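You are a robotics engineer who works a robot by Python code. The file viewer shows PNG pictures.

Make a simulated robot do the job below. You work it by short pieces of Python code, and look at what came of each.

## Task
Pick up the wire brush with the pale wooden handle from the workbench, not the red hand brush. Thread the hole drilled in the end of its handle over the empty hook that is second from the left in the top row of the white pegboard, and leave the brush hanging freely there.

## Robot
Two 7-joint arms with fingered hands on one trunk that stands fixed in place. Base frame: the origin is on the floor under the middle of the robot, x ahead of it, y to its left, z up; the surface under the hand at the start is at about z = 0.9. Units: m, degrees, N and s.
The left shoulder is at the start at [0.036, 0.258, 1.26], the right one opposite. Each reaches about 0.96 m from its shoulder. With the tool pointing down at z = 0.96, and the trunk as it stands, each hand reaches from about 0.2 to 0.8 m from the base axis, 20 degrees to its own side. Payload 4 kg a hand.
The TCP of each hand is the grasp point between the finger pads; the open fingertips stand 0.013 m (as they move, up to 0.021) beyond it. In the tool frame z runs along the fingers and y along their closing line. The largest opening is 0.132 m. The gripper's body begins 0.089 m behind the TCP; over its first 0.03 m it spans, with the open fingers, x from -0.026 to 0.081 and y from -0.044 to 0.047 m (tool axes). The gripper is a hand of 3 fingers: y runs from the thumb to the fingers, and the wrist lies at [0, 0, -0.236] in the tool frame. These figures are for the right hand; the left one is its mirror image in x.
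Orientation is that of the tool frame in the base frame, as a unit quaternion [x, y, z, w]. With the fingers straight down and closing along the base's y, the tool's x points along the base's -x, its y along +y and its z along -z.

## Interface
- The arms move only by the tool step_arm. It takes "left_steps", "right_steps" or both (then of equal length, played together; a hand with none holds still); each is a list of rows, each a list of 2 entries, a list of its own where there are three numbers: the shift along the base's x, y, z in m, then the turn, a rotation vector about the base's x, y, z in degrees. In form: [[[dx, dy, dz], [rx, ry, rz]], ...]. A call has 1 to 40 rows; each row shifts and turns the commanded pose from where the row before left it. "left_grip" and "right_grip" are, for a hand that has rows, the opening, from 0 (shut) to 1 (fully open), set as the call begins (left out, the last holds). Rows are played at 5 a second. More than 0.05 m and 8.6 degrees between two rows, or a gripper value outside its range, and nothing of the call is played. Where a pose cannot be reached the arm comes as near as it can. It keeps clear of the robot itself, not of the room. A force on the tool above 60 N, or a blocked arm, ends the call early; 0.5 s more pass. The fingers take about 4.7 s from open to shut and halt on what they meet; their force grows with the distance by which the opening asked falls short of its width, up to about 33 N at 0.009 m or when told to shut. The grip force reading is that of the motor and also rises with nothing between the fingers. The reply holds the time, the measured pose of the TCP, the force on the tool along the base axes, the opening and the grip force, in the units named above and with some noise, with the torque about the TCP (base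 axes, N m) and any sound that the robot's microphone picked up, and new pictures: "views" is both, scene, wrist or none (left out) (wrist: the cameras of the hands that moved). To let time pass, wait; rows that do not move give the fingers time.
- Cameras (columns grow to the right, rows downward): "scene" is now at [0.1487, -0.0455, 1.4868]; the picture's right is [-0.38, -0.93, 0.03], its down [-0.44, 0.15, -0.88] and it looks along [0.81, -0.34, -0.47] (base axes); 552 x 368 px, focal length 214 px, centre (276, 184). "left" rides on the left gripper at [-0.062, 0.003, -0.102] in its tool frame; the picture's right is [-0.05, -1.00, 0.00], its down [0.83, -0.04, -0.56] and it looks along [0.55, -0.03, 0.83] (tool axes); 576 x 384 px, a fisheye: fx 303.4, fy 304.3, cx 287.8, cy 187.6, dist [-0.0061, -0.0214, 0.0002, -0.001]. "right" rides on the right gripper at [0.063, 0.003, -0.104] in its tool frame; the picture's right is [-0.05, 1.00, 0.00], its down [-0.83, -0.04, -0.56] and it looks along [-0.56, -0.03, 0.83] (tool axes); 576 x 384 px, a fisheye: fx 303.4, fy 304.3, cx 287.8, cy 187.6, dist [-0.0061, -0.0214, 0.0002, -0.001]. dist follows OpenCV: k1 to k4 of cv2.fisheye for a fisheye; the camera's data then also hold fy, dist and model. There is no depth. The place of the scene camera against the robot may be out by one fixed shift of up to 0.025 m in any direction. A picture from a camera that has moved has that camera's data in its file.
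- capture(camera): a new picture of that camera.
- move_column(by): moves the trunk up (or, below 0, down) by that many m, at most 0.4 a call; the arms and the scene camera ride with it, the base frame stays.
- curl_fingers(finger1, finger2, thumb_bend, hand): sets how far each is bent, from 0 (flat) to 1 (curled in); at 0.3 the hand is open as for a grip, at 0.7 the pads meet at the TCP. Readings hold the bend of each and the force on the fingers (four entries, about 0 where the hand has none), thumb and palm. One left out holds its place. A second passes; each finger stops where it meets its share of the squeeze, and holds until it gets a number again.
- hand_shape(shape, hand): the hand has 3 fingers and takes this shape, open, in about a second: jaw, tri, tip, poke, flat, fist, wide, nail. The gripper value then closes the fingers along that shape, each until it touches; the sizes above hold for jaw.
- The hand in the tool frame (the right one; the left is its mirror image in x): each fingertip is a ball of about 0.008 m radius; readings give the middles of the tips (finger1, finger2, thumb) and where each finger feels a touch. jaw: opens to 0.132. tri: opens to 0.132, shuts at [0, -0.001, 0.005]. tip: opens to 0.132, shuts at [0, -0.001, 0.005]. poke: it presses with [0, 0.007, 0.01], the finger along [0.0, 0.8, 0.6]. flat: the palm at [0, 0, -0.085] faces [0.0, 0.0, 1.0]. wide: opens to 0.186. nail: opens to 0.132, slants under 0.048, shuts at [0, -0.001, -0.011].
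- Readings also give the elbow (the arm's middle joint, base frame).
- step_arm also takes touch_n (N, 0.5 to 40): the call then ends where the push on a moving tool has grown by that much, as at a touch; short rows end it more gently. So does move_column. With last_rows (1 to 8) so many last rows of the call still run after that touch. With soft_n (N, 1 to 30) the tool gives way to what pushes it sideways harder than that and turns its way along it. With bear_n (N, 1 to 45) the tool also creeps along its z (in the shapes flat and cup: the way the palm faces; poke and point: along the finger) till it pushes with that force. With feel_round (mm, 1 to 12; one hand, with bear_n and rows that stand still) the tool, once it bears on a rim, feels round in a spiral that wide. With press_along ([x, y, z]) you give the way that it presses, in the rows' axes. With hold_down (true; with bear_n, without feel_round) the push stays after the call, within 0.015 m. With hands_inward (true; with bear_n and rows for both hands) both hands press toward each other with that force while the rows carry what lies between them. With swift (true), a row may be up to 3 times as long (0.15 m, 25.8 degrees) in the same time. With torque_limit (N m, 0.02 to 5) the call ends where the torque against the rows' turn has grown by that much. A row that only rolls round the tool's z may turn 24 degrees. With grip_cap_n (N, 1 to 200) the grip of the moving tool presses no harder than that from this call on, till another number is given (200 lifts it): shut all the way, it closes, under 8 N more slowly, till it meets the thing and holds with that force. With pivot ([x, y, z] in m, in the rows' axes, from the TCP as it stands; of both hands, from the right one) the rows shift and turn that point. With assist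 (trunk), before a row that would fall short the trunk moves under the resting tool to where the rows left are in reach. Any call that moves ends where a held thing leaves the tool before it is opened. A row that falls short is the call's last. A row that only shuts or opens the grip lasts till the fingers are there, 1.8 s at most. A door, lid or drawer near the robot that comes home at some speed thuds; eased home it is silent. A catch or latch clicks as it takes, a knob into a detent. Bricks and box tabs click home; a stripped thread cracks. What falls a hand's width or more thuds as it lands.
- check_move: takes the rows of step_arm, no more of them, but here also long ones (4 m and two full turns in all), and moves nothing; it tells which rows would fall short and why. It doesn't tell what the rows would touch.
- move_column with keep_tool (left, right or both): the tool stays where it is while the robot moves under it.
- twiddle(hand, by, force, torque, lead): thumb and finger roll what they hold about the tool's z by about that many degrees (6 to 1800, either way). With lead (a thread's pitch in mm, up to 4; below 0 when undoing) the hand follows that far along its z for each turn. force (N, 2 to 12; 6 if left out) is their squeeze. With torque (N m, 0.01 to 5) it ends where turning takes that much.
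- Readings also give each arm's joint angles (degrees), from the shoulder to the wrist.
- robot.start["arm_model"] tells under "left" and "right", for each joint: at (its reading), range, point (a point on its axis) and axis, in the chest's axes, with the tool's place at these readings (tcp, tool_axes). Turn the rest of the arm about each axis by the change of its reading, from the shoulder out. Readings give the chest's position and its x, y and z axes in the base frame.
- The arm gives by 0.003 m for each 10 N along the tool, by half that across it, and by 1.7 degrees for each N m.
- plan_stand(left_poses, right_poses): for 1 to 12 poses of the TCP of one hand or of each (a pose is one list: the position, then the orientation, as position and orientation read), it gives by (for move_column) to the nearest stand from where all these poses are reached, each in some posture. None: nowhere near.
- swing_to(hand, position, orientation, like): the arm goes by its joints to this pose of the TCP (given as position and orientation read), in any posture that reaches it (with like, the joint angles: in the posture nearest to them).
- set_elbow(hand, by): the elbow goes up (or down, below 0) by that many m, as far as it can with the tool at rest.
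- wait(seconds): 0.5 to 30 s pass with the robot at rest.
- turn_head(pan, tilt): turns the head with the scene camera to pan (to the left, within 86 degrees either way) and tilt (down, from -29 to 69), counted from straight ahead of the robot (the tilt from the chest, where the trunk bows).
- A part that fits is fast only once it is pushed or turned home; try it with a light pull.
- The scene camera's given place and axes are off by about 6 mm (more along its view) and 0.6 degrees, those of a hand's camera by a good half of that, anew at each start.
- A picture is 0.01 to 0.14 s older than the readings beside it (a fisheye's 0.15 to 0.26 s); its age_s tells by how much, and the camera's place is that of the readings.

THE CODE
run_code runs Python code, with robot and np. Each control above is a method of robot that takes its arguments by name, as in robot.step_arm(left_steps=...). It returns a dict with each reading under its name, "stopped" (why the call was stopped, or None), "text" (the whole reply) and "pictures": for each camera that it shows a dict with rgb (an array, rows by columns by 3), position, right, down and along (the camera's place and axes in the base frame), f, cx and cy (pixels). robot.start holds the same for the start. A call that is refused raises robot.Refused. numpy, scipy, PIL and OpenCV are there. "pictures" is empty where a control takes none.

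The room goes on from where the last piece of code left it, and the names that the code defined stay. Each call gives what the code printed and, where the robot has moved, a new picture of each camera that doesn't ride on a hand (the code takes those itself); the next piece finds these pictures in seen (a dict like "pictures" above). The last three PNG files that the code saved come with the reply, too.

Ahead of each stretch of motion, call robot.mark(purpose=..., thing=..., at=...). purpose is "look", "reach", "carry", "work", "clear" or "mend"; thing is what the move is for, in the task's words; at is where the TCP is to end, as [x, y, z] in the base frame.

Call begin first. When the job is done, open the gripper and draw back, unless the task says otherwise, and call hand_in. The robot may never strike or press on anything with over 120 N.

Request:
begin()

```text
The code runs in /workdir/runs/start0.
clock: 0.0
left_position: [0.4077, 0.258, 1.4821]
left_orientation: [0.0, 1.0, 0.0, 0.0]
left_wrist_force: [0.7, 0.2, -0.4]
left_wrist_torque: [0.05, -0.01, 0.0]
left_grip_width: 0.1322
left_grasp_force: 0.1
left_shape: jaw
left_bend: [0.3, 0.3, 0.3]
left_finger forces: [0.0, 0.1, 0.0, 0.1, 0.0, 0.1]
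left_fingertips: [[-0.0133, 0.0742, 0.0054], [0.012, 0.0738, 0.0055], [0.0002, -0.0749, 0.0037]]
left_joint angles: [-7.0, 146.6, 39.3, 73.7, -36.6, 114.1, -67.2]
left_elbow: [0.1194, 0.4291, 1.5431]
right_position: [0.3193, -0.2585, 1.4836]
right_orientation: [0.0, 1.0, 0.0, -0.001]
right_wrist_force: [-0.2, -0.5, -0.9]
right_wrist_torque: [-0.02, 0.01, 0.03]
right_grip_width: 0.1318
right_grasp_force: 0.0
right_shape: jaw
right_bend: [0.3, 0.3, 0.3]
right_finger forces: [0.1, 0.0, 0.1, 0.0, 0.0, 0.0]
right_fingertips: [[0.0118, 0.0741, 0.0056], [-0.0123, 0.074, 0.0047], [-0.0006, -0.0749, 0.0035]]
right_joint angles: [11.6, 146.6, 26.6, 88.2, -27.9, 112.4, 112.7]
right_elbow: [0.0279, -0.4338, 1.5531]
trunk travel left (down, up): [-0.289, 0.172]
chest position: [-0.0016, -0.0007, 1.2628]
chest axes: [[0.9968, 0.0, -0.0796], [0.0, 1.0, 0.0], [0.0796, 0.0, 0.9968]]
head pan, tilt: [-22.1, 23.6]
at 0 s; pictures: scene
```

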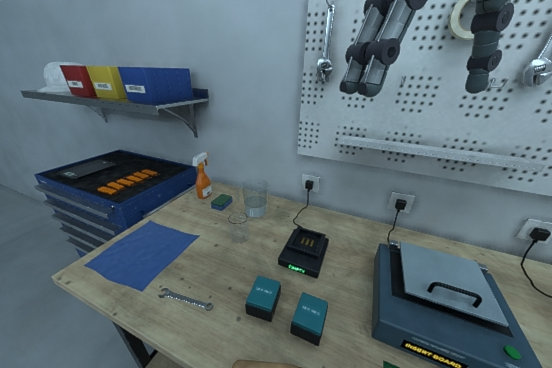

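```python
from PIL import Image
import json
print({k:(v if k not in('pictures',) else None) for k,v in robot.start.items()})
def save(p,name,s=2):
    im=Image.fromarray(p['rgb']); im=im.resize((im.width*s,im.height*s),Image.LANCZOS); im.save(name)
for c in ['scene','left','right']:
    r=robot.capture(camera=c)
    p=r['pictures'][c]
    print(c,{k:v for k,v in p.items() if k!='rgb'})
    save(p,c+'.png')
```

```text
{'stopped': None, 'text': 'clock: 0.0\nleft_position: [0.4077, 0.258, 1.4821]\nleft_orientation: [0.0, 1.0, 0.0, 0.0]\nleft_wrist_force: [0.7, 0.2, -0.4]\nleft_wrist_torque: [0.05, -0.01, 0.0]\nleft_grip_width: 0.1322\nleft_grasp_force: 0.1\nleft_shape: jaw\nleft_bend: [0.3, 0.3, 0.3]\nleft_finger forces: [0.0, 0.1, 0.0, 0.1, 0.0, 0.1]\nleft_fingertips: [[-0.0133, 0.0742, 0.0054], [0.012, 0.0738, 0.0055], [0.0002, -0.0749, 0.0037]]\nleft_joint angles: [-7.0, 146.6, 39.3, 73.7, -36.6, 114.1, -67.2]\nleft_elbow: [0.1194, 0.4291, 1.5431]\nright_position: [0.3193, -0.2585, 1.4836]\nright_orientation: [0.0, 1.0, 0.0, -0.001]\nright_wrist_force: [-0.2, -0.5, -0.9]\nright_wrist_torque: [-0.02, 0.01, 0.03]\nright_grip_width: 0.1318\nright_grasp_force: 0.0\nright_shape: jaw\nright_bend: [0.3, 0.3, 0.3]\nright_finger forces: [0.1, 0.0, 0.1, 0.0, 0.0, 0.0]\nright_fingertips: [[0.0118, 0.0741, 0.0056], [-0.0123, 0.074, 0.0047], [-0.0006, -0.0749, 0.0035]]\nright_joint angles: [11.6, 146.6, 26.6, 88.2, -27.9, 112.4, 112.7]\nright_elbow: [0.0279, -0.4338, 1.5531]\ntrunk travel left (down, up): [-0.289, 0.172]\nchest position: [-0.0016, -0.0007, 1.2628]\nchest axes: [[0.9968, 0.0, -0.0796], [0.0, 1.0, 0.0], [0.0796, 0.0, 0.9968]]\nhead pan, tilt: [-22.1, 23.6]', 'clock': 0.0, 'left_position': [0.4077, 0.258, 1.4821], 'left_orientation': [0.0, 1.0, 0.0, 0.0], 'left_wrist_force':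 [0.7, 0.2, -0.4], 'left_wrist_torque': [0.05, -0.01, 0.0], 'left_grip_width': 0.1322, 'left_grasp_force': 0.1, 'left_shape': 'jaw', 'left_bend': [0.3, 0.3, 0.3], 'left_finger forces': [0.0, 0.1, 0.0, 0.1, 0.0, 0.1], 'left_fingertips': [[-0.0133, 0.0742, 0.0054], [0.012, 0.0738, 0.0055], [0.0002, -0.0749, 0.0037]], 'left_joint angles': [-7.0, 146.6, 39.3, 73.7, -36.6, 114.1, -67.2], 'left_elbow': [0.1194, 0.4291, 1.5431], 'right_position': [0.3193, -0.2585, 1.4836], 'right_orientation': [0.0, 1.0, 0.0, -0.001], 'right_wrist_force': [-0.2, -0.5, -0.9], 'right_wrist_torque': [-0.02, 0.01, 0.03], 'right_grip_width': 0.1318, 'right_grasp_force': 0.0, 'right_shape': 'jaw', 'right_bend': [0.3, 0.3, 0.3], 'right_finger forces': [0.1, 0.0, 0.1, 0.0, 0.0, 0.0], 'right_fingertips': [[0.0118, 0.0741, 0.0056], [-0.0123, 0.074, 0.0047], [-0.0006, -0.0749, 0.0035]], 'right_joint angles': [11.6, 146.6, 26.6, 88.2, -27.9, 112.4, 112.7], 'right_elbow': [0.0279, -0.4338, 1.5531], 'trunk travel left (down, up)': [-0.289, 0.172], 'chest position': [-0.0016, -0.0007, 1.2628], 'chest axes': [[0.9968, 0.0, -0.0796], [0.0, 1.0, 0.0], [0.0796, 0.0, 0.9968]], 'head pan, tilt': [-22.1, 23.6], 'pictures': None, 'arm_model': {'left': {'at': [-6.99, 146.58, 39.26, 73.71, -36.6, 114.1, -67.22], 'range': [[-66.0, 170.0], [-23.0, 147.0], [-147.0, 147.0], [2.0, 144.0], [-164.0, 164.0], [-115.0, 115.0], [-172.0, 172.0]], 'point': [[0.0375, 0.1846, 0.0007], [0.0375, 0.2582, 0.0007], [0.0477, 0.3143, 0.0852], [0.097, 0.4286, 0.2902], [0.1889, 0.4079, 0.3697], [0.368, 0.2586, 0.4881], [0.3724, 0.2586, 0.4332]], 'axis': [[0.0, -1.0, 0.0], [0.9928, 0.0, -0.1198], [-0.1, -0.5508, -0.8286], [0.5771, 0.6463, -0.4992], [-0.806, 0.3524, -0.4756], [0.385, 0.9224, 0.031], [-0.0813, 0.0004, 0.9967]], 'slides': [False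, False, False, False, False, False, False], 'tcp': [0.3872, 0.2585, 0.2525], 'tool_axes': [[-0.9967, -0.0011, -0.0813], [-0.001, 1.0, -0.0005], [0.0813, -0.0004, -0.9967]]}, 'right': {'at': [11.61, 146.6, 26.59, 88.23, -27.92, 112.36, 112.67], 'range': [[-66.0, 170.0], [-23.0, 147.0], [-147.0, 147.0], [2.0, 144.0], [-164.0, 164.0], [-115.0, 115.0], [-172.0, 172.0]], 'point': [[0.0375, -0.1846, 0.0007], [0.0375, -0.2582, 0.0007], [0.0203, -0.3143, 0.084], [0.006, -0.4333, 0.2917], [0.0975, -0.4086, 0.3704], [0.2801, -0.2582, 0.4818], [0.2845, -0.2582, 0.427]], 'axis': [[0.0, -1.0, 0.0], [-0.9792, 0.0, -0.2031], [-0.1695, -0.5504, 0.8175], [-0.5383, 0.7466, 0.391], [0.8199, 0.3565, 0.4479], [-0.3843, 0.9227, -0.031], [0.0805, 0.0001, -0.9968]], 'slides': [False, False, False, False, False, False, False], 'tcp': [0.2991, -0.2582, 0.2463], 'tool_axes': [[-0.9968, -0.0001, -0.0805], [-0.0001, 1.0, 0.0001], [0.0805, 0.0001, -0.9968]]}}}
scene {'position': array([ 0.1487, -0.0455,  1.4868]), 'right': array([-0.375 , -0.9265,  0.0299]), 'down': array([-0.4432,  0.1508, -0.8836]), 'along': array([ 0.8142, -0.3446, -0.4672]), 'f': 213.8, 'cx': 276.0, 'cy': 184.0, 'age_s': 0.026}
left {'position': array([0.4697, 0.2621, 1.584 ]), 'right': array([ 5.090e-02, -9.987e-01, -6.000e-04]), 'down': array([-0.8311, -0.0427,  0.5545]), 'along': array([-0.5538, -0.0277, -0.8322]), 'f': 303.4, 'cx': 287.8, 'cy': 187.6, 'fy': 304.3, 'dist': array([-0.0061, -0.0214,  0.0002, -0.001 ]), 'model': 'fisheye', 'age_s': 0.199}
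right {'position': array([ 0.2563, -0.2535,  1.5865]), 'right': array([ 0.0515,  0.9987, -0.001 ]), 'down': array([ 0.8309, -0.0424,  0.5548]), 'along': array([ 0.554 , -0.0294, -0.832 ]), 'f': 303.4, 'cx': 287.8, 'cy': 187.6, 'fy': 304.3, 'dist': array([-0.0061, -0.0214,  0.0002, -0.001 ]), 'model': 'fisheye', 'age_s': 0.238}
at 0 s; pictures: scene.png, left.png, right.png
```

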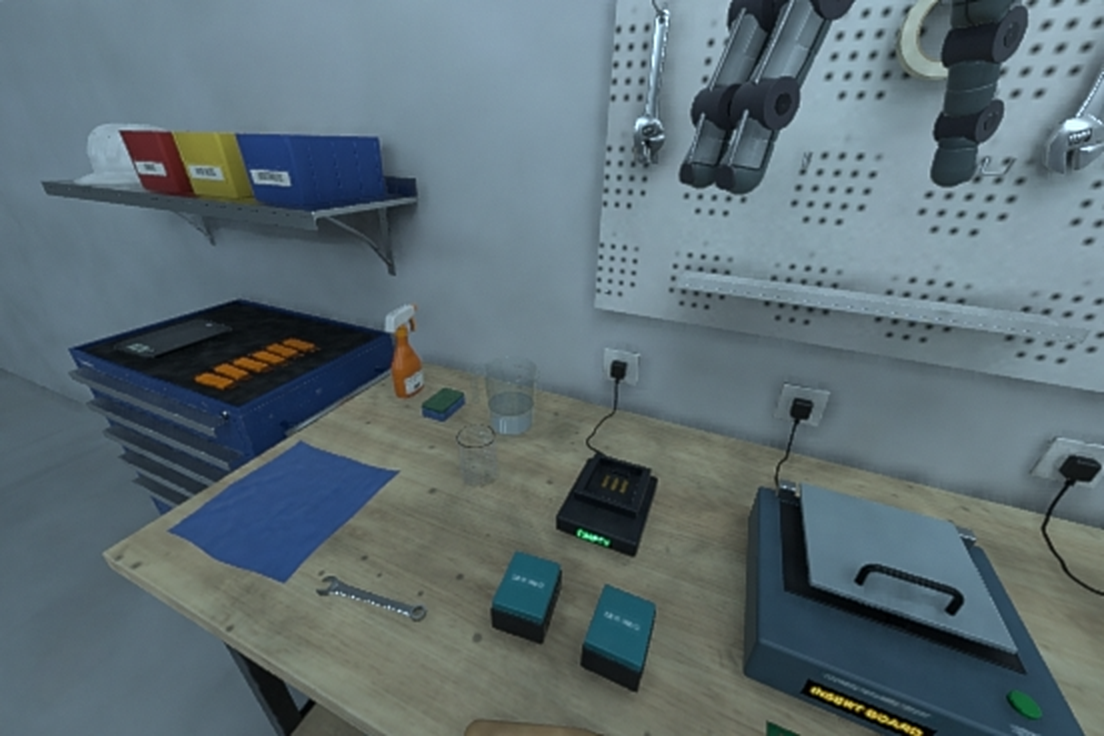

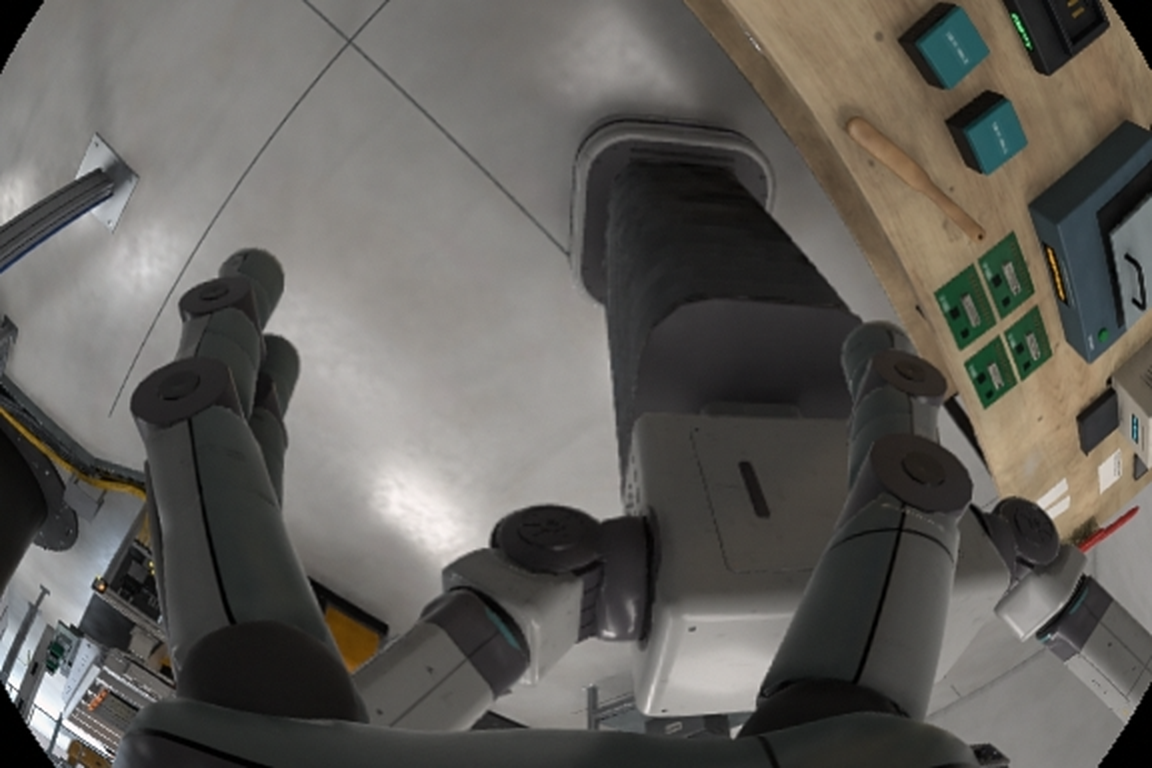

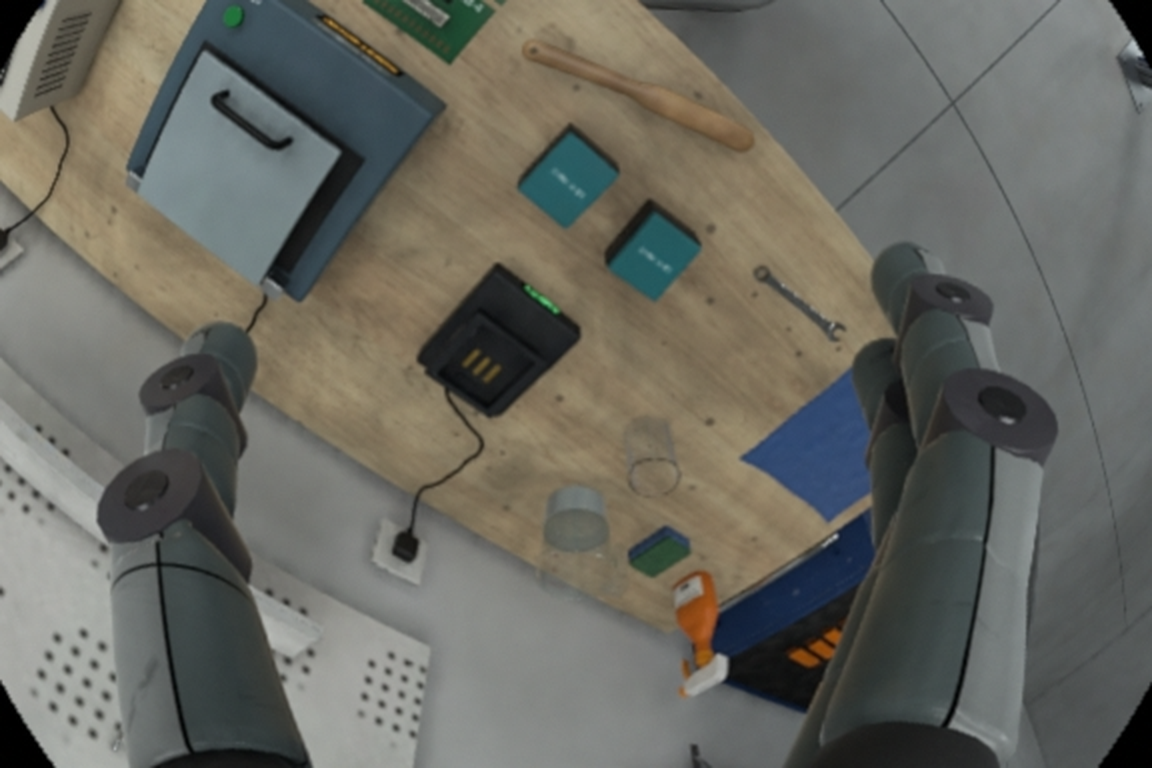

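```python
P0={c:robot.capture(camera=c)['pictures'][c] for c in ['scene','left','right']}
robot.mark(purpose="look",thing="white pegboard",at=[0.3193,-0.2585,1.4836])
r=robot.turn_head(pan=-42,tilt=-3)
print(r['text'])
p=r['pictures']['scene']; S1=p
print({k:v for k,v in p.items() if k!='rgb'})
save(p,'scene.png',3)
```

```text
clock: 1.3
left_position: [0.4072, 0.2579, 1.4804]
left_orientation: [0.0, 1.0, 0.0, 0.0]
left_wrist_force: [0.2, 0.9, -0.6]
left_wrist_torque: [0.01, -0.01, 0.04]
left_grip_width: 0.1322
left_grasp_force: 0.1
left_shape: jaw
left_bend: [0.3, 0.3, 0.3]
left_finger forces: [0.0, 0.0, 0.1, 0.1, 0.1, 0.0]
left_fingertips: [[-0.0133, 0.0742, 0.0054], [0.012, 0.0738, 0.0055], [0.0002, -0.0749, 0.0037]]
left_joint angles: [-7.1, 146.6, 39.3, 73.7, -36.5, 114.1, -67.2]
left_elbow: [0.1169, 0.4267, 1.5437]
right_position: [0.3193, -0.2583, 1.4833]
right_orientation: [0.0, 1.0, 0.0, -0.001]
right_wrist_force: [0.2, -0.1, 0.1]
right_wrist_torque: [0.02, 0.06, -0.02]
right_grip_width: 0.1318
right_grasp_force: 0.0
right_shape: jaw
right_bend: [0.3, 0.3, 0.3]
right_finger forces: [0.0, 0.1, 0.0, 0.0, 0.0, 0.0]
right_fingertips: [[0.0118, 0.0741, 0.0056], [-0.0123, 0.074, 0.0047], [-0.0006, -0.0749, 0.0035]]
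right_joint angles: [11.6, 146.6, 26.6, 88.3, -27.9, 112.4, 112.7]
right_elbow: [0.0279, -0.4338, 1.5531]
trunk travel left (down, up): [-0.289, 0.172]
chest position: [-0.0016, -0.0007, 1.2628]
chest axes: [[0.9968, 0.0, -0.0796], [0.0, 1.0, 0.0], [0.0796, 0.0, 0.9968]]
head pan, tilt: [-42.0, -3.1]
{'position': array([ 0.1301, -0.08  ,  1.5454]), 'right': array([-0.6672, -0.7429,  0.0533]), 'down': array([-0.0399, -0.0358, -0.9986]), 'along': array([ 0.7438, -0.6684, -0.0057]), 'f': 213.8, 'cx': 276.0, 'cy': 184.0, 'age_s': 0.033}
at 1 s; pictures: scene, scene.png
```

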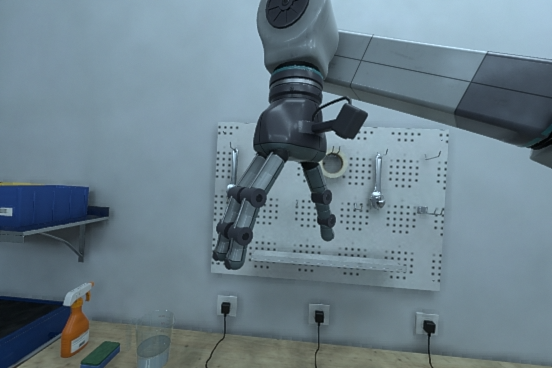

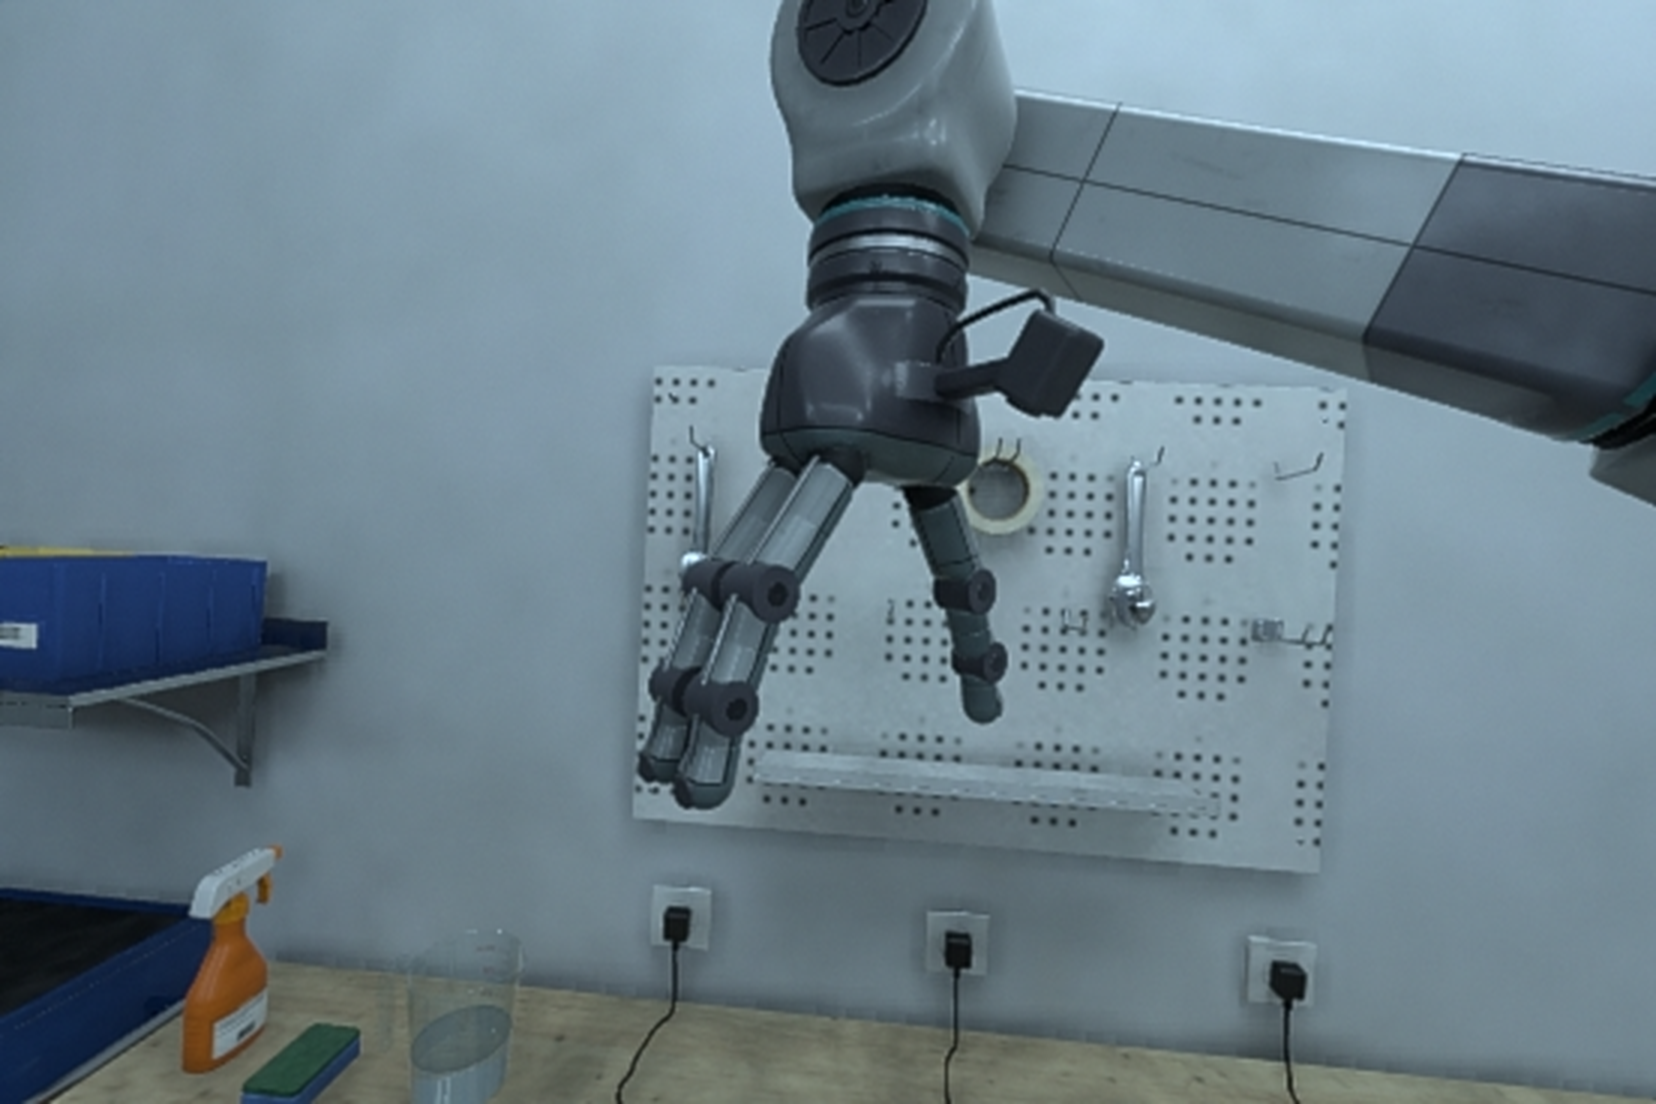

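```python
robot.mark(purpose="look",thing="wire brush",at=[0.3193,-0.2585,1.4836])
r=robot.turn_head(pan=-42,tilt=58)
p=r['pictures']['scene']; S2=p
print({k:v for k,v in p.items() if k!='rgb'})
save(p,'scene.png',3)
```

```text
{'position': array([ 0.0953, -0.0572,  1.4273]), 'right': array([-0.6673, -0.7429,  0.0533]), 'down': array([-0.6699,  0.5674, -0.4789]), 'along': array([ 0.3255, -0.3552, -0.8763]), 'f': 213.8, 'cx': 276.0, 'cy': 184.0, 'age_s': 0.039}
at 3 s; pictures: scene, scene.png
```

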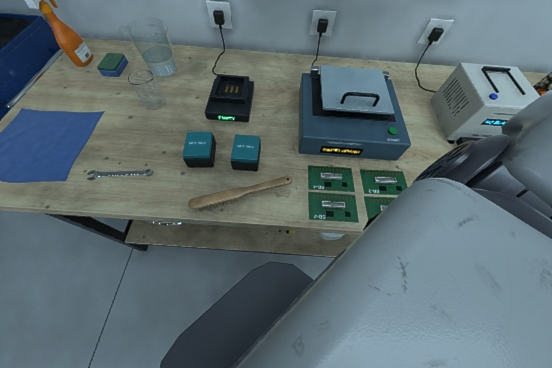

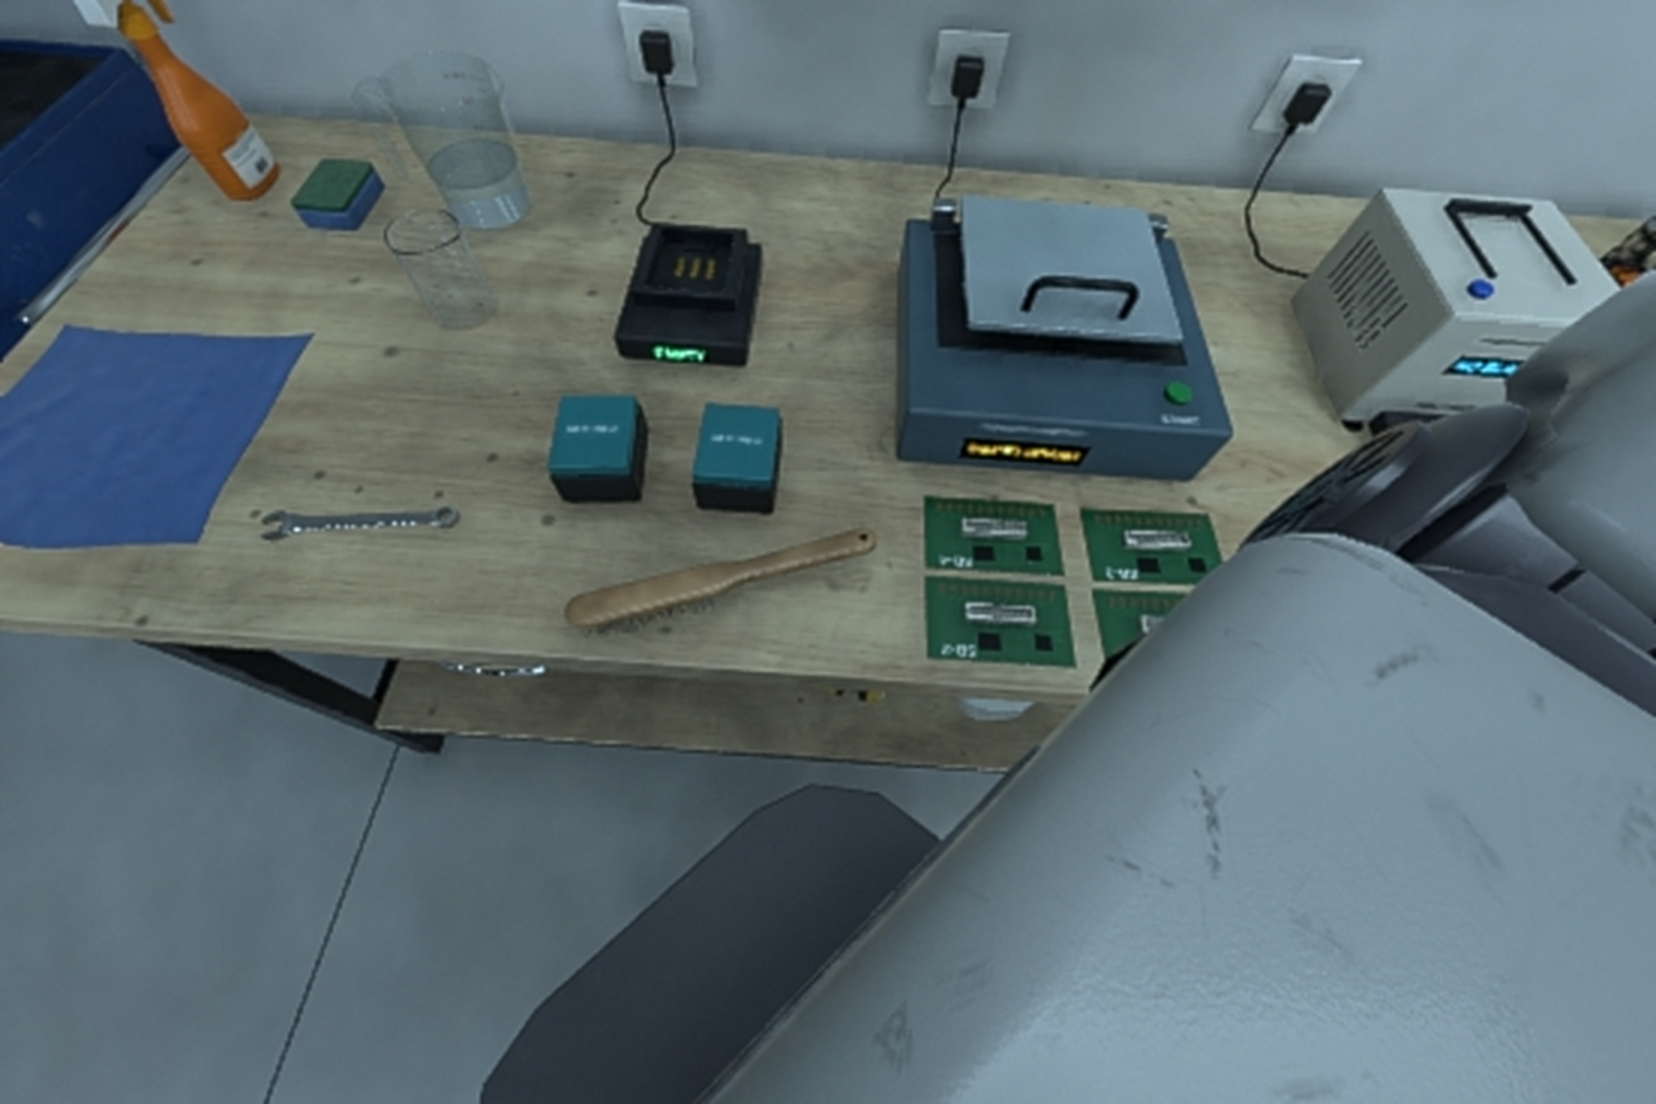

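```python
import cv2
from scipy.spatial.transform import Rotation as Rot
def cap(c,n=6):
    ps=[robot.capture(camera=c)['pictures'][c] for i in range(n)]
    p=dict(ps[-1]); p['rgb']=np.mean([q['rgb'].astype(float) for q in ps],0).round().astype(np.uint8)
    for k in ['position','right','down','along']:
        p[k]=np.mean([q[k] for q in ps],0)
    return p
def ray(p,u,v):
    if p.get('model')=='fisheye':
        K=np.array([[p['f'],0,p['cx']],[0,p['fy'],p['cy']],[0,0,1]])
        xd=(u-p['cx'])/p['f']; yd=(v-p['cy'])/p['fy']
        td=np.hypot(xd,yd); t=td; k=p['dist']
        for i in range(30):
            t=td/(1+k[0]*t**2+k[1]*t**4+k[2]*t**6+k[3]*t**8)
        s=np.sin(t)/max(td,1e-9)
        d=np.array([xd*s,yd*s,np.cos(t)])
    else:
        d=np.array([(u-p['cx'])/p['f'],(v-p['cy'])/p['f'],1])
    w=d[0]*np.array(p['right'])+d[1]*np.array(p['down'])+d[2]*np.array(p['along'])
    return np.array(p['position']),w/np.linalg.norm(w)
def proj(p,X):
    d=np.array(X)-p['position']; x,y,z=d@p['right'],d@p['down'],d@p['along']
    if p.get('model')=='fisheye':
        r=np.hypot(x,y); t=np.arctan2(r,z); k=p['dist']
        td=t*(1+k[0]*t**2+k[1]*t**4+k[2]*t**6+k[3]*t**8)
        return np.array([p['cx']+p['f']*td*x/r,p['cy']+p['fy']*td*y/r])
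    return np.array([p['cx']+p['f']*x/z,p['cy']+p['f']*y/z])
def tri(obs):
    A=np.zeros((3,3));b=np.zeros(3)
    rs=[ray(p,u,v) for p,u,v in obs]
    for o,d in rs:
        M=np.eye(3)-np.outer(d,d);A+=M;b+=M@o
    X=np.linalg.solve(A,b)
    return X,[np.linalg.norm(np.cross(X-o,d)).round(4) for o,d in rs]
def onz(p,u,v,z):
    o,d=ray(p,u,v); return o+d*(z-o[2])/d[2]
def crop(p,u0,v0,u1,v1,name,s=8,pts=[],grid=10):
    im=cv2.resize(p['rgb'][v0:v1,u0:u1],None,fx=s,fy=s,interpolation=cv2.INTER_CUBIC).copy()
    for u in range((u0//grid+1)*grid,u1,grid):
        x=int((u-u0+0.5)*s); cv2.line(im,(x,0),(x,8),(255,255,0),1); cv2.putText(im,str(u),(x-12,20),0,0.4,(255,255,0),1)
    for v in range((v0//grid+1)*grid,v1,grid):
        y=int((v-v0+0.5)*s); cv2.line(im,(0,y),(8,y),(255,255,0),1); cv2.putText(im,str(v),(10,y+4),0,0.4,(255,255,0),1)
    for q in pts:
        x=int((q[0]-u0+0.5)*s);y=int((q[1]-v0+0.5)*s); cv2.drawMarker(im,(x,y),(255,0,0),cv2.MARKER_CROSS,8,1)
    Image.fromarray(im).save(name)
S2=cap('scene'); R0=cap('right'); L0=cap('left')
crop(S2,180,160,305,225,'a.png',10)
crop(R0,250,5,390,90,'b.png',9)
crop(L0,410,45,505,130,'c.png',10)
```

```text
at 3 s; pictures: a.png, b.png, c.png
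```

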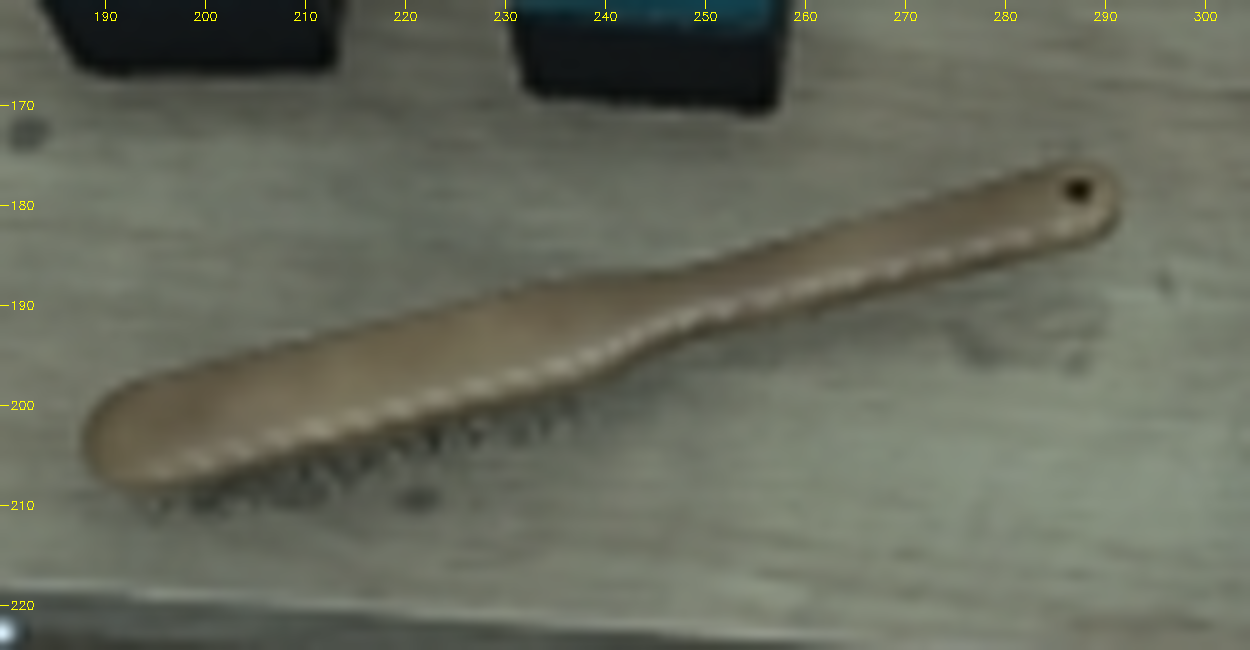

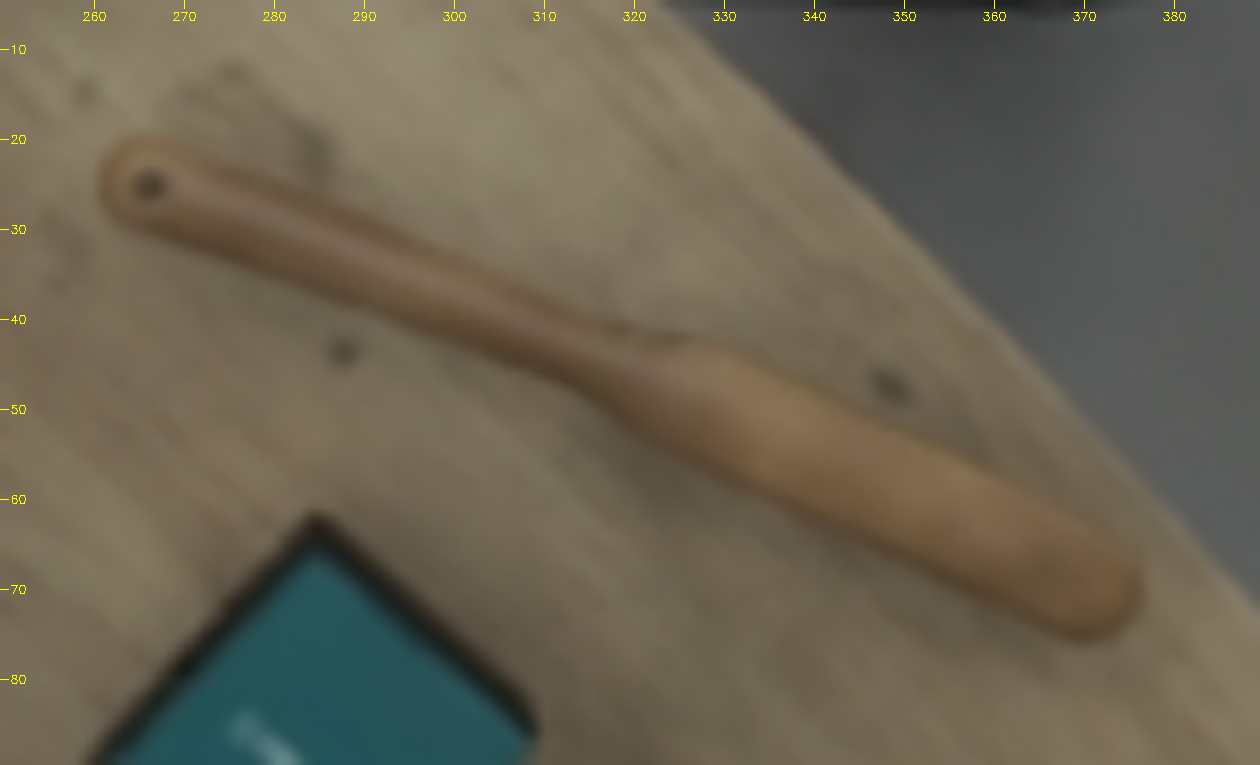

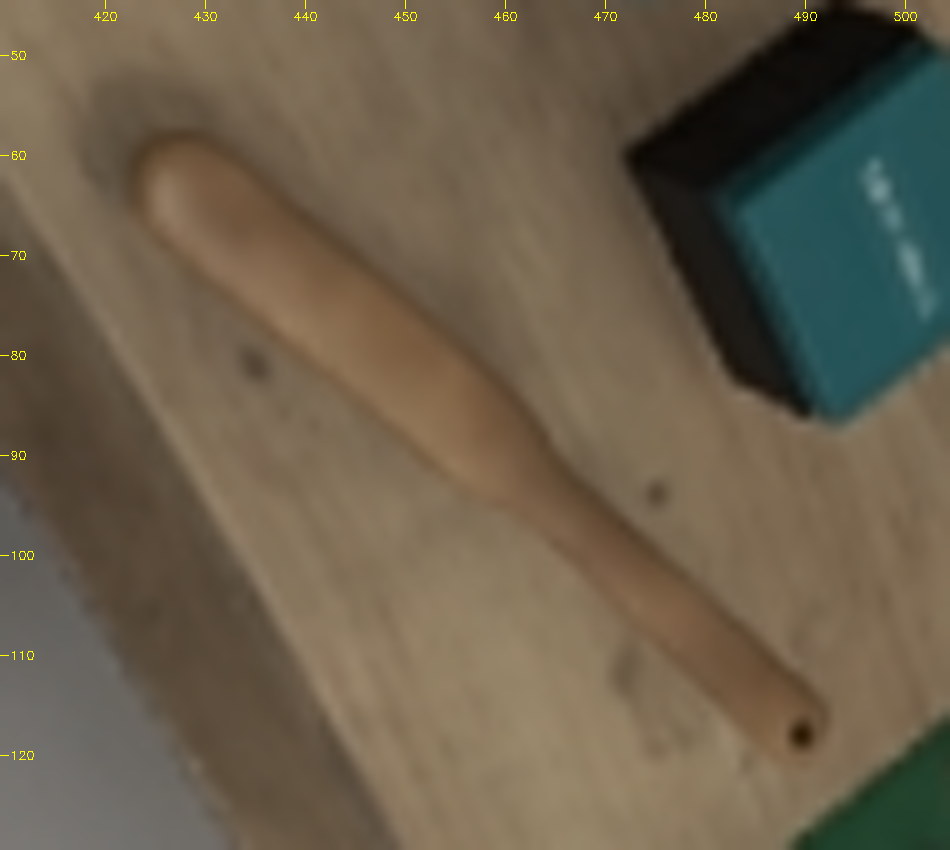

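```python
feat={'hole':[(287.3,178.4),(266.2,25.2),(489.7,117.9)],
'knot1':[(221.3,209.4),(348.4,47.3),(435.1,81.1)],
'batt2 corner':[(256.7,170.8),(284.7,61.3),None],
'headcen':[(194,202),(369.5,69),(429.5,65.5)],
}
for k,v in feat.items():
    obs=[(p,*q) for p,q in zip([S2,R0,L0],v) if q]
    print(k,tri(obs))
    if len(obs)==3:
        print('  RL',tri(obs[1:]),' SR',tri(obs[:2]))
for name,q in dict(tip=(376.3,71),end=(260.7,23.5),neckA=(314,39.5),neckB=(311,47.5),hA=(352,52),hB=(347,64.3),gA=(279,24),gB=(276,33.5),sh=(325,47.5)).items():
    print(name,onz(R0,*q,0.935).round(4))
crop(S1,205,110,460,300,'a.png',5,grid=20)
crop(P0['scene'],290,0,552,200,'b.png',5,grid=20)
crop(R0,0,150,300,384,'c.png',4,grid=20)
```

```text
hole (array([ 0.28242862, -0.30186589,  0.91209265]), [np.float64(0.0029), np.float64(0.0056), np.float64(0.0029)])
  RL (array([ 0.28420297, -0.29985443,  0.91648991]), [np.float64(0.0039), np.float64(0.0039)])  SR (array([ 0.28566431, -0.30455165,  0.90253447]), [np.float64(0.0035), np.float64(0.0035)])
knot1 (array([ 0.34271625, -0.11739468,  0.87460805]), [np.float64(0.0049), np.float64(0.0055), np.float64(0.003)])
  RL (array([ 0.34446234, -0.11827186,  0.88017372]), [np.float64(0.0032), np.float64(0.0032)])  SR (array([ 0.34992403, -0.11542054,  0.85167225]), [np.float64(0.0017), np.float64(0.0017)])
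batt2 corner (array([ 0.37883701, -0.26915615,  0.86530611]), [np.float64(0.0021), np.float64(0.0021)])
headcen (array([ 0.3866912 , -0.07380755,  0.91347299]), [np.float64(0.0052), np.float64(0.0066), np.float64(0.0038)])
  RL (array([ 0.38777755, -0.07583958,  0.91717802]), [np.float64(0.0045), np.float64(0.0045)])  SR (array([ 0.3978361 , -0.06998638,  0.88766686]), [np.float64(0.0002), np.float64(0.0002)])
tip [ 0.3926 -0.0664  0.935 ]
end [ 0.2823 -0.3112  0.935 ]
neckA [ 0.3229 -0.2028  0.935 ]
neckB [ 0.3403 -0.2096  0.935 ]
hA [ 0.3507 -0.122   0.935 ]
hB [ 0.3784 -0.1329  0.935 ]
gA [ 0.2862 -0.2736  0.935 ]
gB [ 0.3064 -0.281   0.935 ]
sh [ 0.3409 -0.1801  0.935 ]
at 3 s; pictures: a.png, b.png, c.png
```

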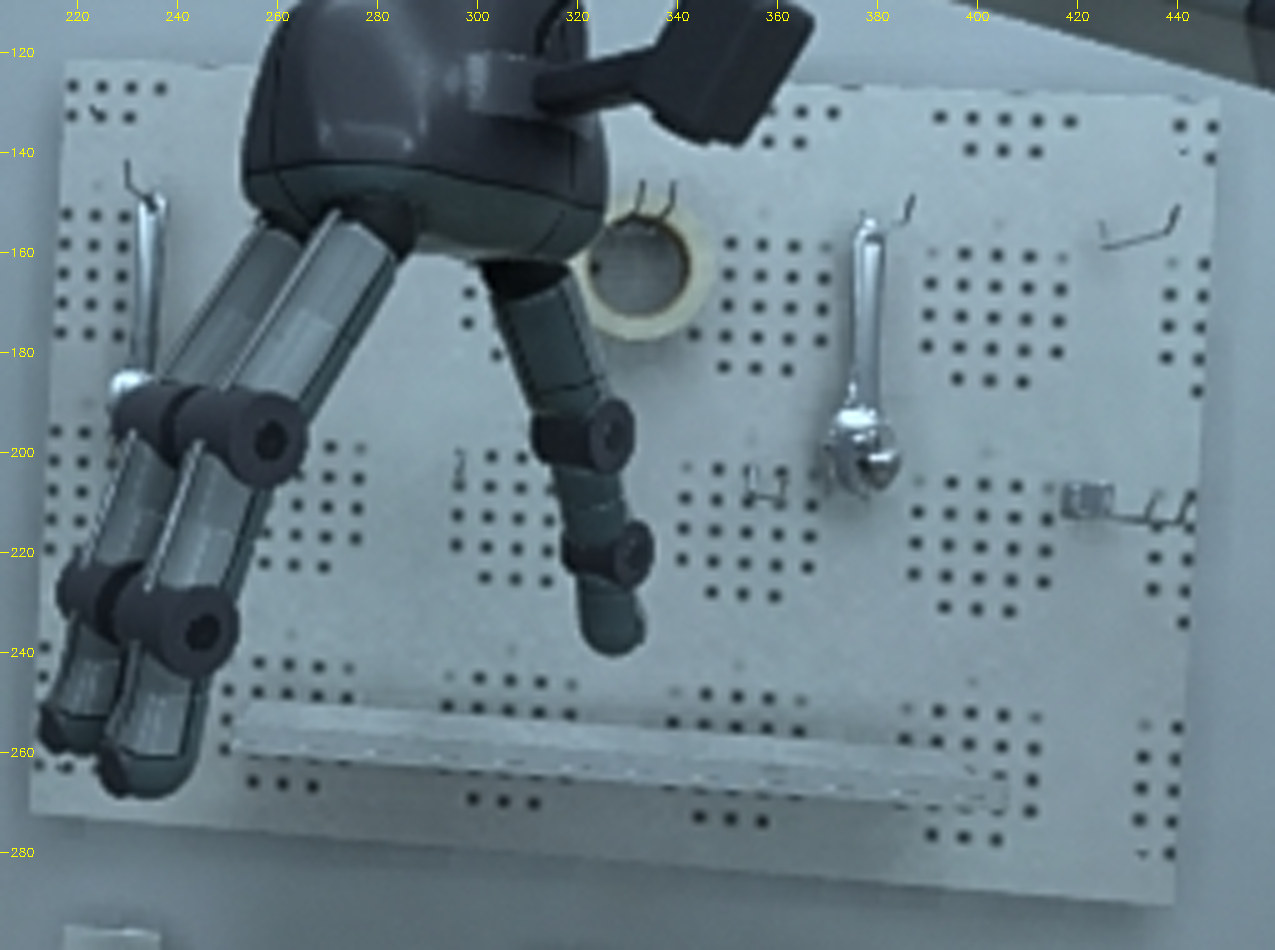

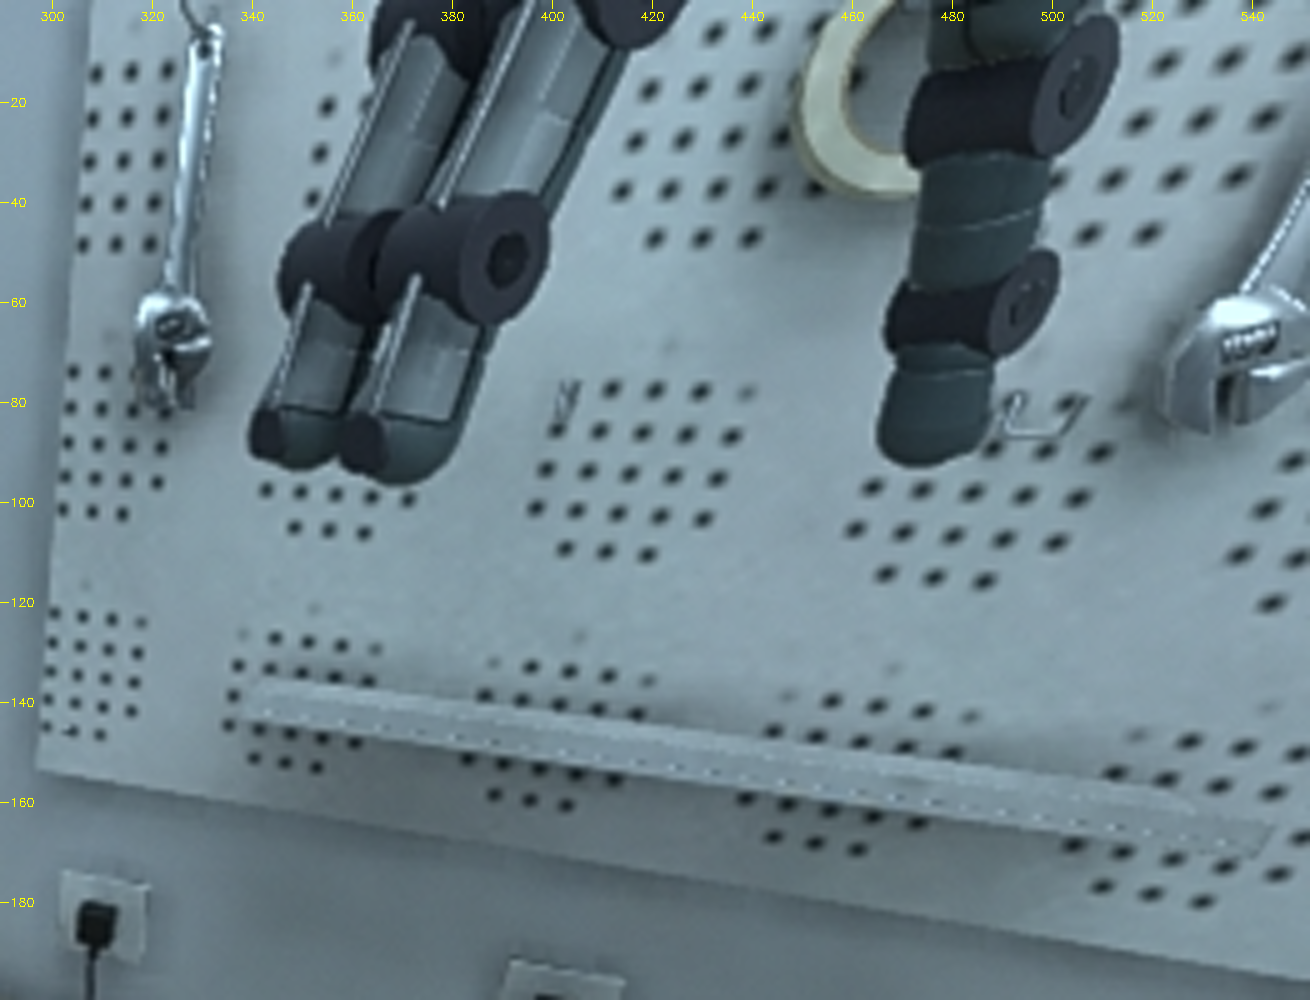

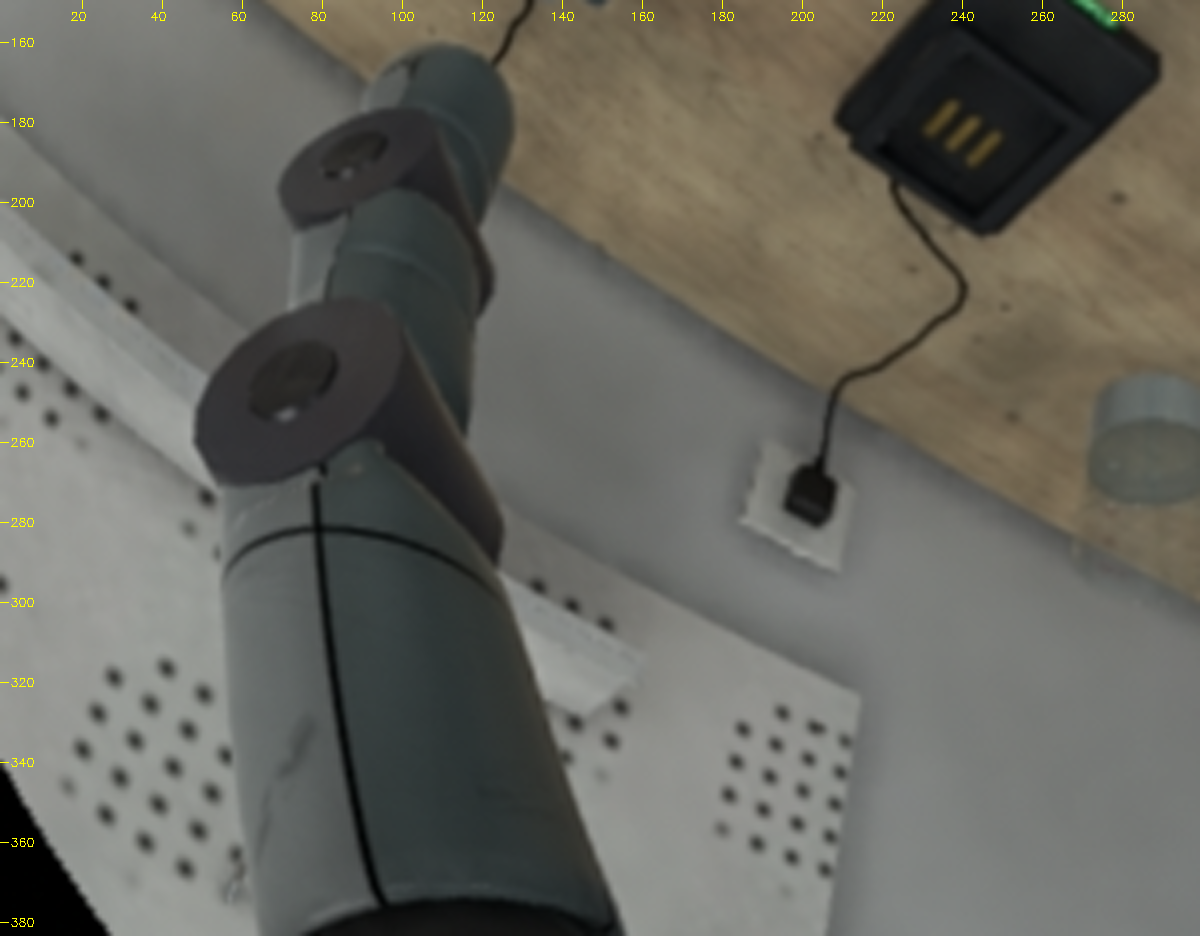

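```python
from scipy import ndimage as ndi
from scipy.optimize import least_squares
def blobs(p,sig=1.0,thr=6,box=None):
    g=p['rgb'].astype(float).mean(2)
    L=ndi.gaussian_laplace(g,sig)*sig**2
    mx=ndi.maximum_filter(L,3)
    out=[]
    for v,u in zip(*np.where((L==mx)&(L>thr))):
        if u<3 or v<3 or u>g.shape[1]-4 or v>g.shape[0]-4: continue
        if box and not(box[0]<u<box[2] and box[1]<v<box[3]): continue
        H=np.array([[L[v,u+1]-2*L[v,u]+L[v,u-1],(L[v+1,u+1]-L[v+1,u-1]-L[v-1,u+1]+L[v-1,u-1])/4],[0,L[v+1,u]-2*L[v,u]+L[v-1,u]]]);H[1,0]=H[0,1]
        e=np.linalg.eigvalsh(H)
        if e[1]>=0 or e[0]/e[1]>3: continue
        d=-np.linalg.solve(H,[(L[v,u+1]-L[v,u-1])/2,(L[v+1,u]-L[v-1,u])/2])
        out.append((u+d[0],v+d[1]))
    return np.array(out)
print('corner',tri([(S1,210.3,272.2),(R0,214.5,323.2),(P0['scene'],296.7,153)]))
b=blobs(S1,1.0,6,(210,120,450,292)); print(len(b))
def board(az,D):
    n=np.array([np.cos(az),np.sin(az),0]); t=np.array([np.sin(az),-np.cos(az),0]); return n,t
def onboard(p,u,v,az,D):
    n,t=board(az,D); o,d=ray(p,u,v); X=o+d*(D-o@n)/(d@n); return np.array([X@t,X[2]])
best=[]
for az in np.radians(np.arange(-55,-40,0.25)):
    Q=np.array([onboard(S1,*q,az,1.03) for q in b])
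    for pit in np.arange(0.023,0.028,0.00005):
        s=abs(np.exp(2j*np.pi*Q[:,0]/pit).mean())+abs(np.exp(2j*np.pi*Q[:,1]/pit).mean())
        best.append((s,np.degrees(az),pit))
best.sort(reverse=True);print(best[:5])
az=np.radians(best[0][1]); n,t=board(az,0)
D=S1['position']@n+(1.03-S1['position']@n)*0.0254/best[0][2];print('D',D)
for q in [(210.3,272.2),(217.5,121.5),(448,129.5),(439,290.5),(425,154),(425.5,159)]:
    print(q,onboard(S1,*q,az,D))
print(tri([(S1,210.3,272.2),(R0,214.5,323.2),(P0['scene'],296.7,153)])[0]@n)
crop(S1,415,140,450,170,'a.png',24,grid=5)
crop(S1,220,132,255,162,'b.png',24,grid=5)
```

```text
corner (array([ 0.9851988 , -0.49724836,  1.15144708]), [np.float64(0.0038), np.float64(0.0026), np.float64(0.002)])
359
[(np.float64(1.42306630216114), np.float64(-45.75), np.float64(0.02610000000000009)), (np.float64(1.4211646004185008), np.float64(-45.75), np.float64(0.02615000000000009)), (np.float64(1.4210278549846636), np.float64(-45.5), np.float64(0.02615000000000009)), (np.float64(1.4191102264943685), np.float64(-46.0), np.float64(0.02610000000000009)), (np.float64(1.4143623027075751), np.float64(-46.0), np.float64(0.026050000000000087))]
D 1.00634715272067
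(210.3, 272.2) [-0.34540396  1.16389063]
(217.5, 121.5) [-0.34789131  1.78323916]
(448, 129.5) [0.55129336 1.78342695]
(439, 290.5) [0.55248269 1.16644108]
(425, 154) [0.47244587 1.68637606]
(425.5, 159) [0.47533849 1.66727674]
1.043642288428772
at 3 s; pictures: a.png, b.png
```

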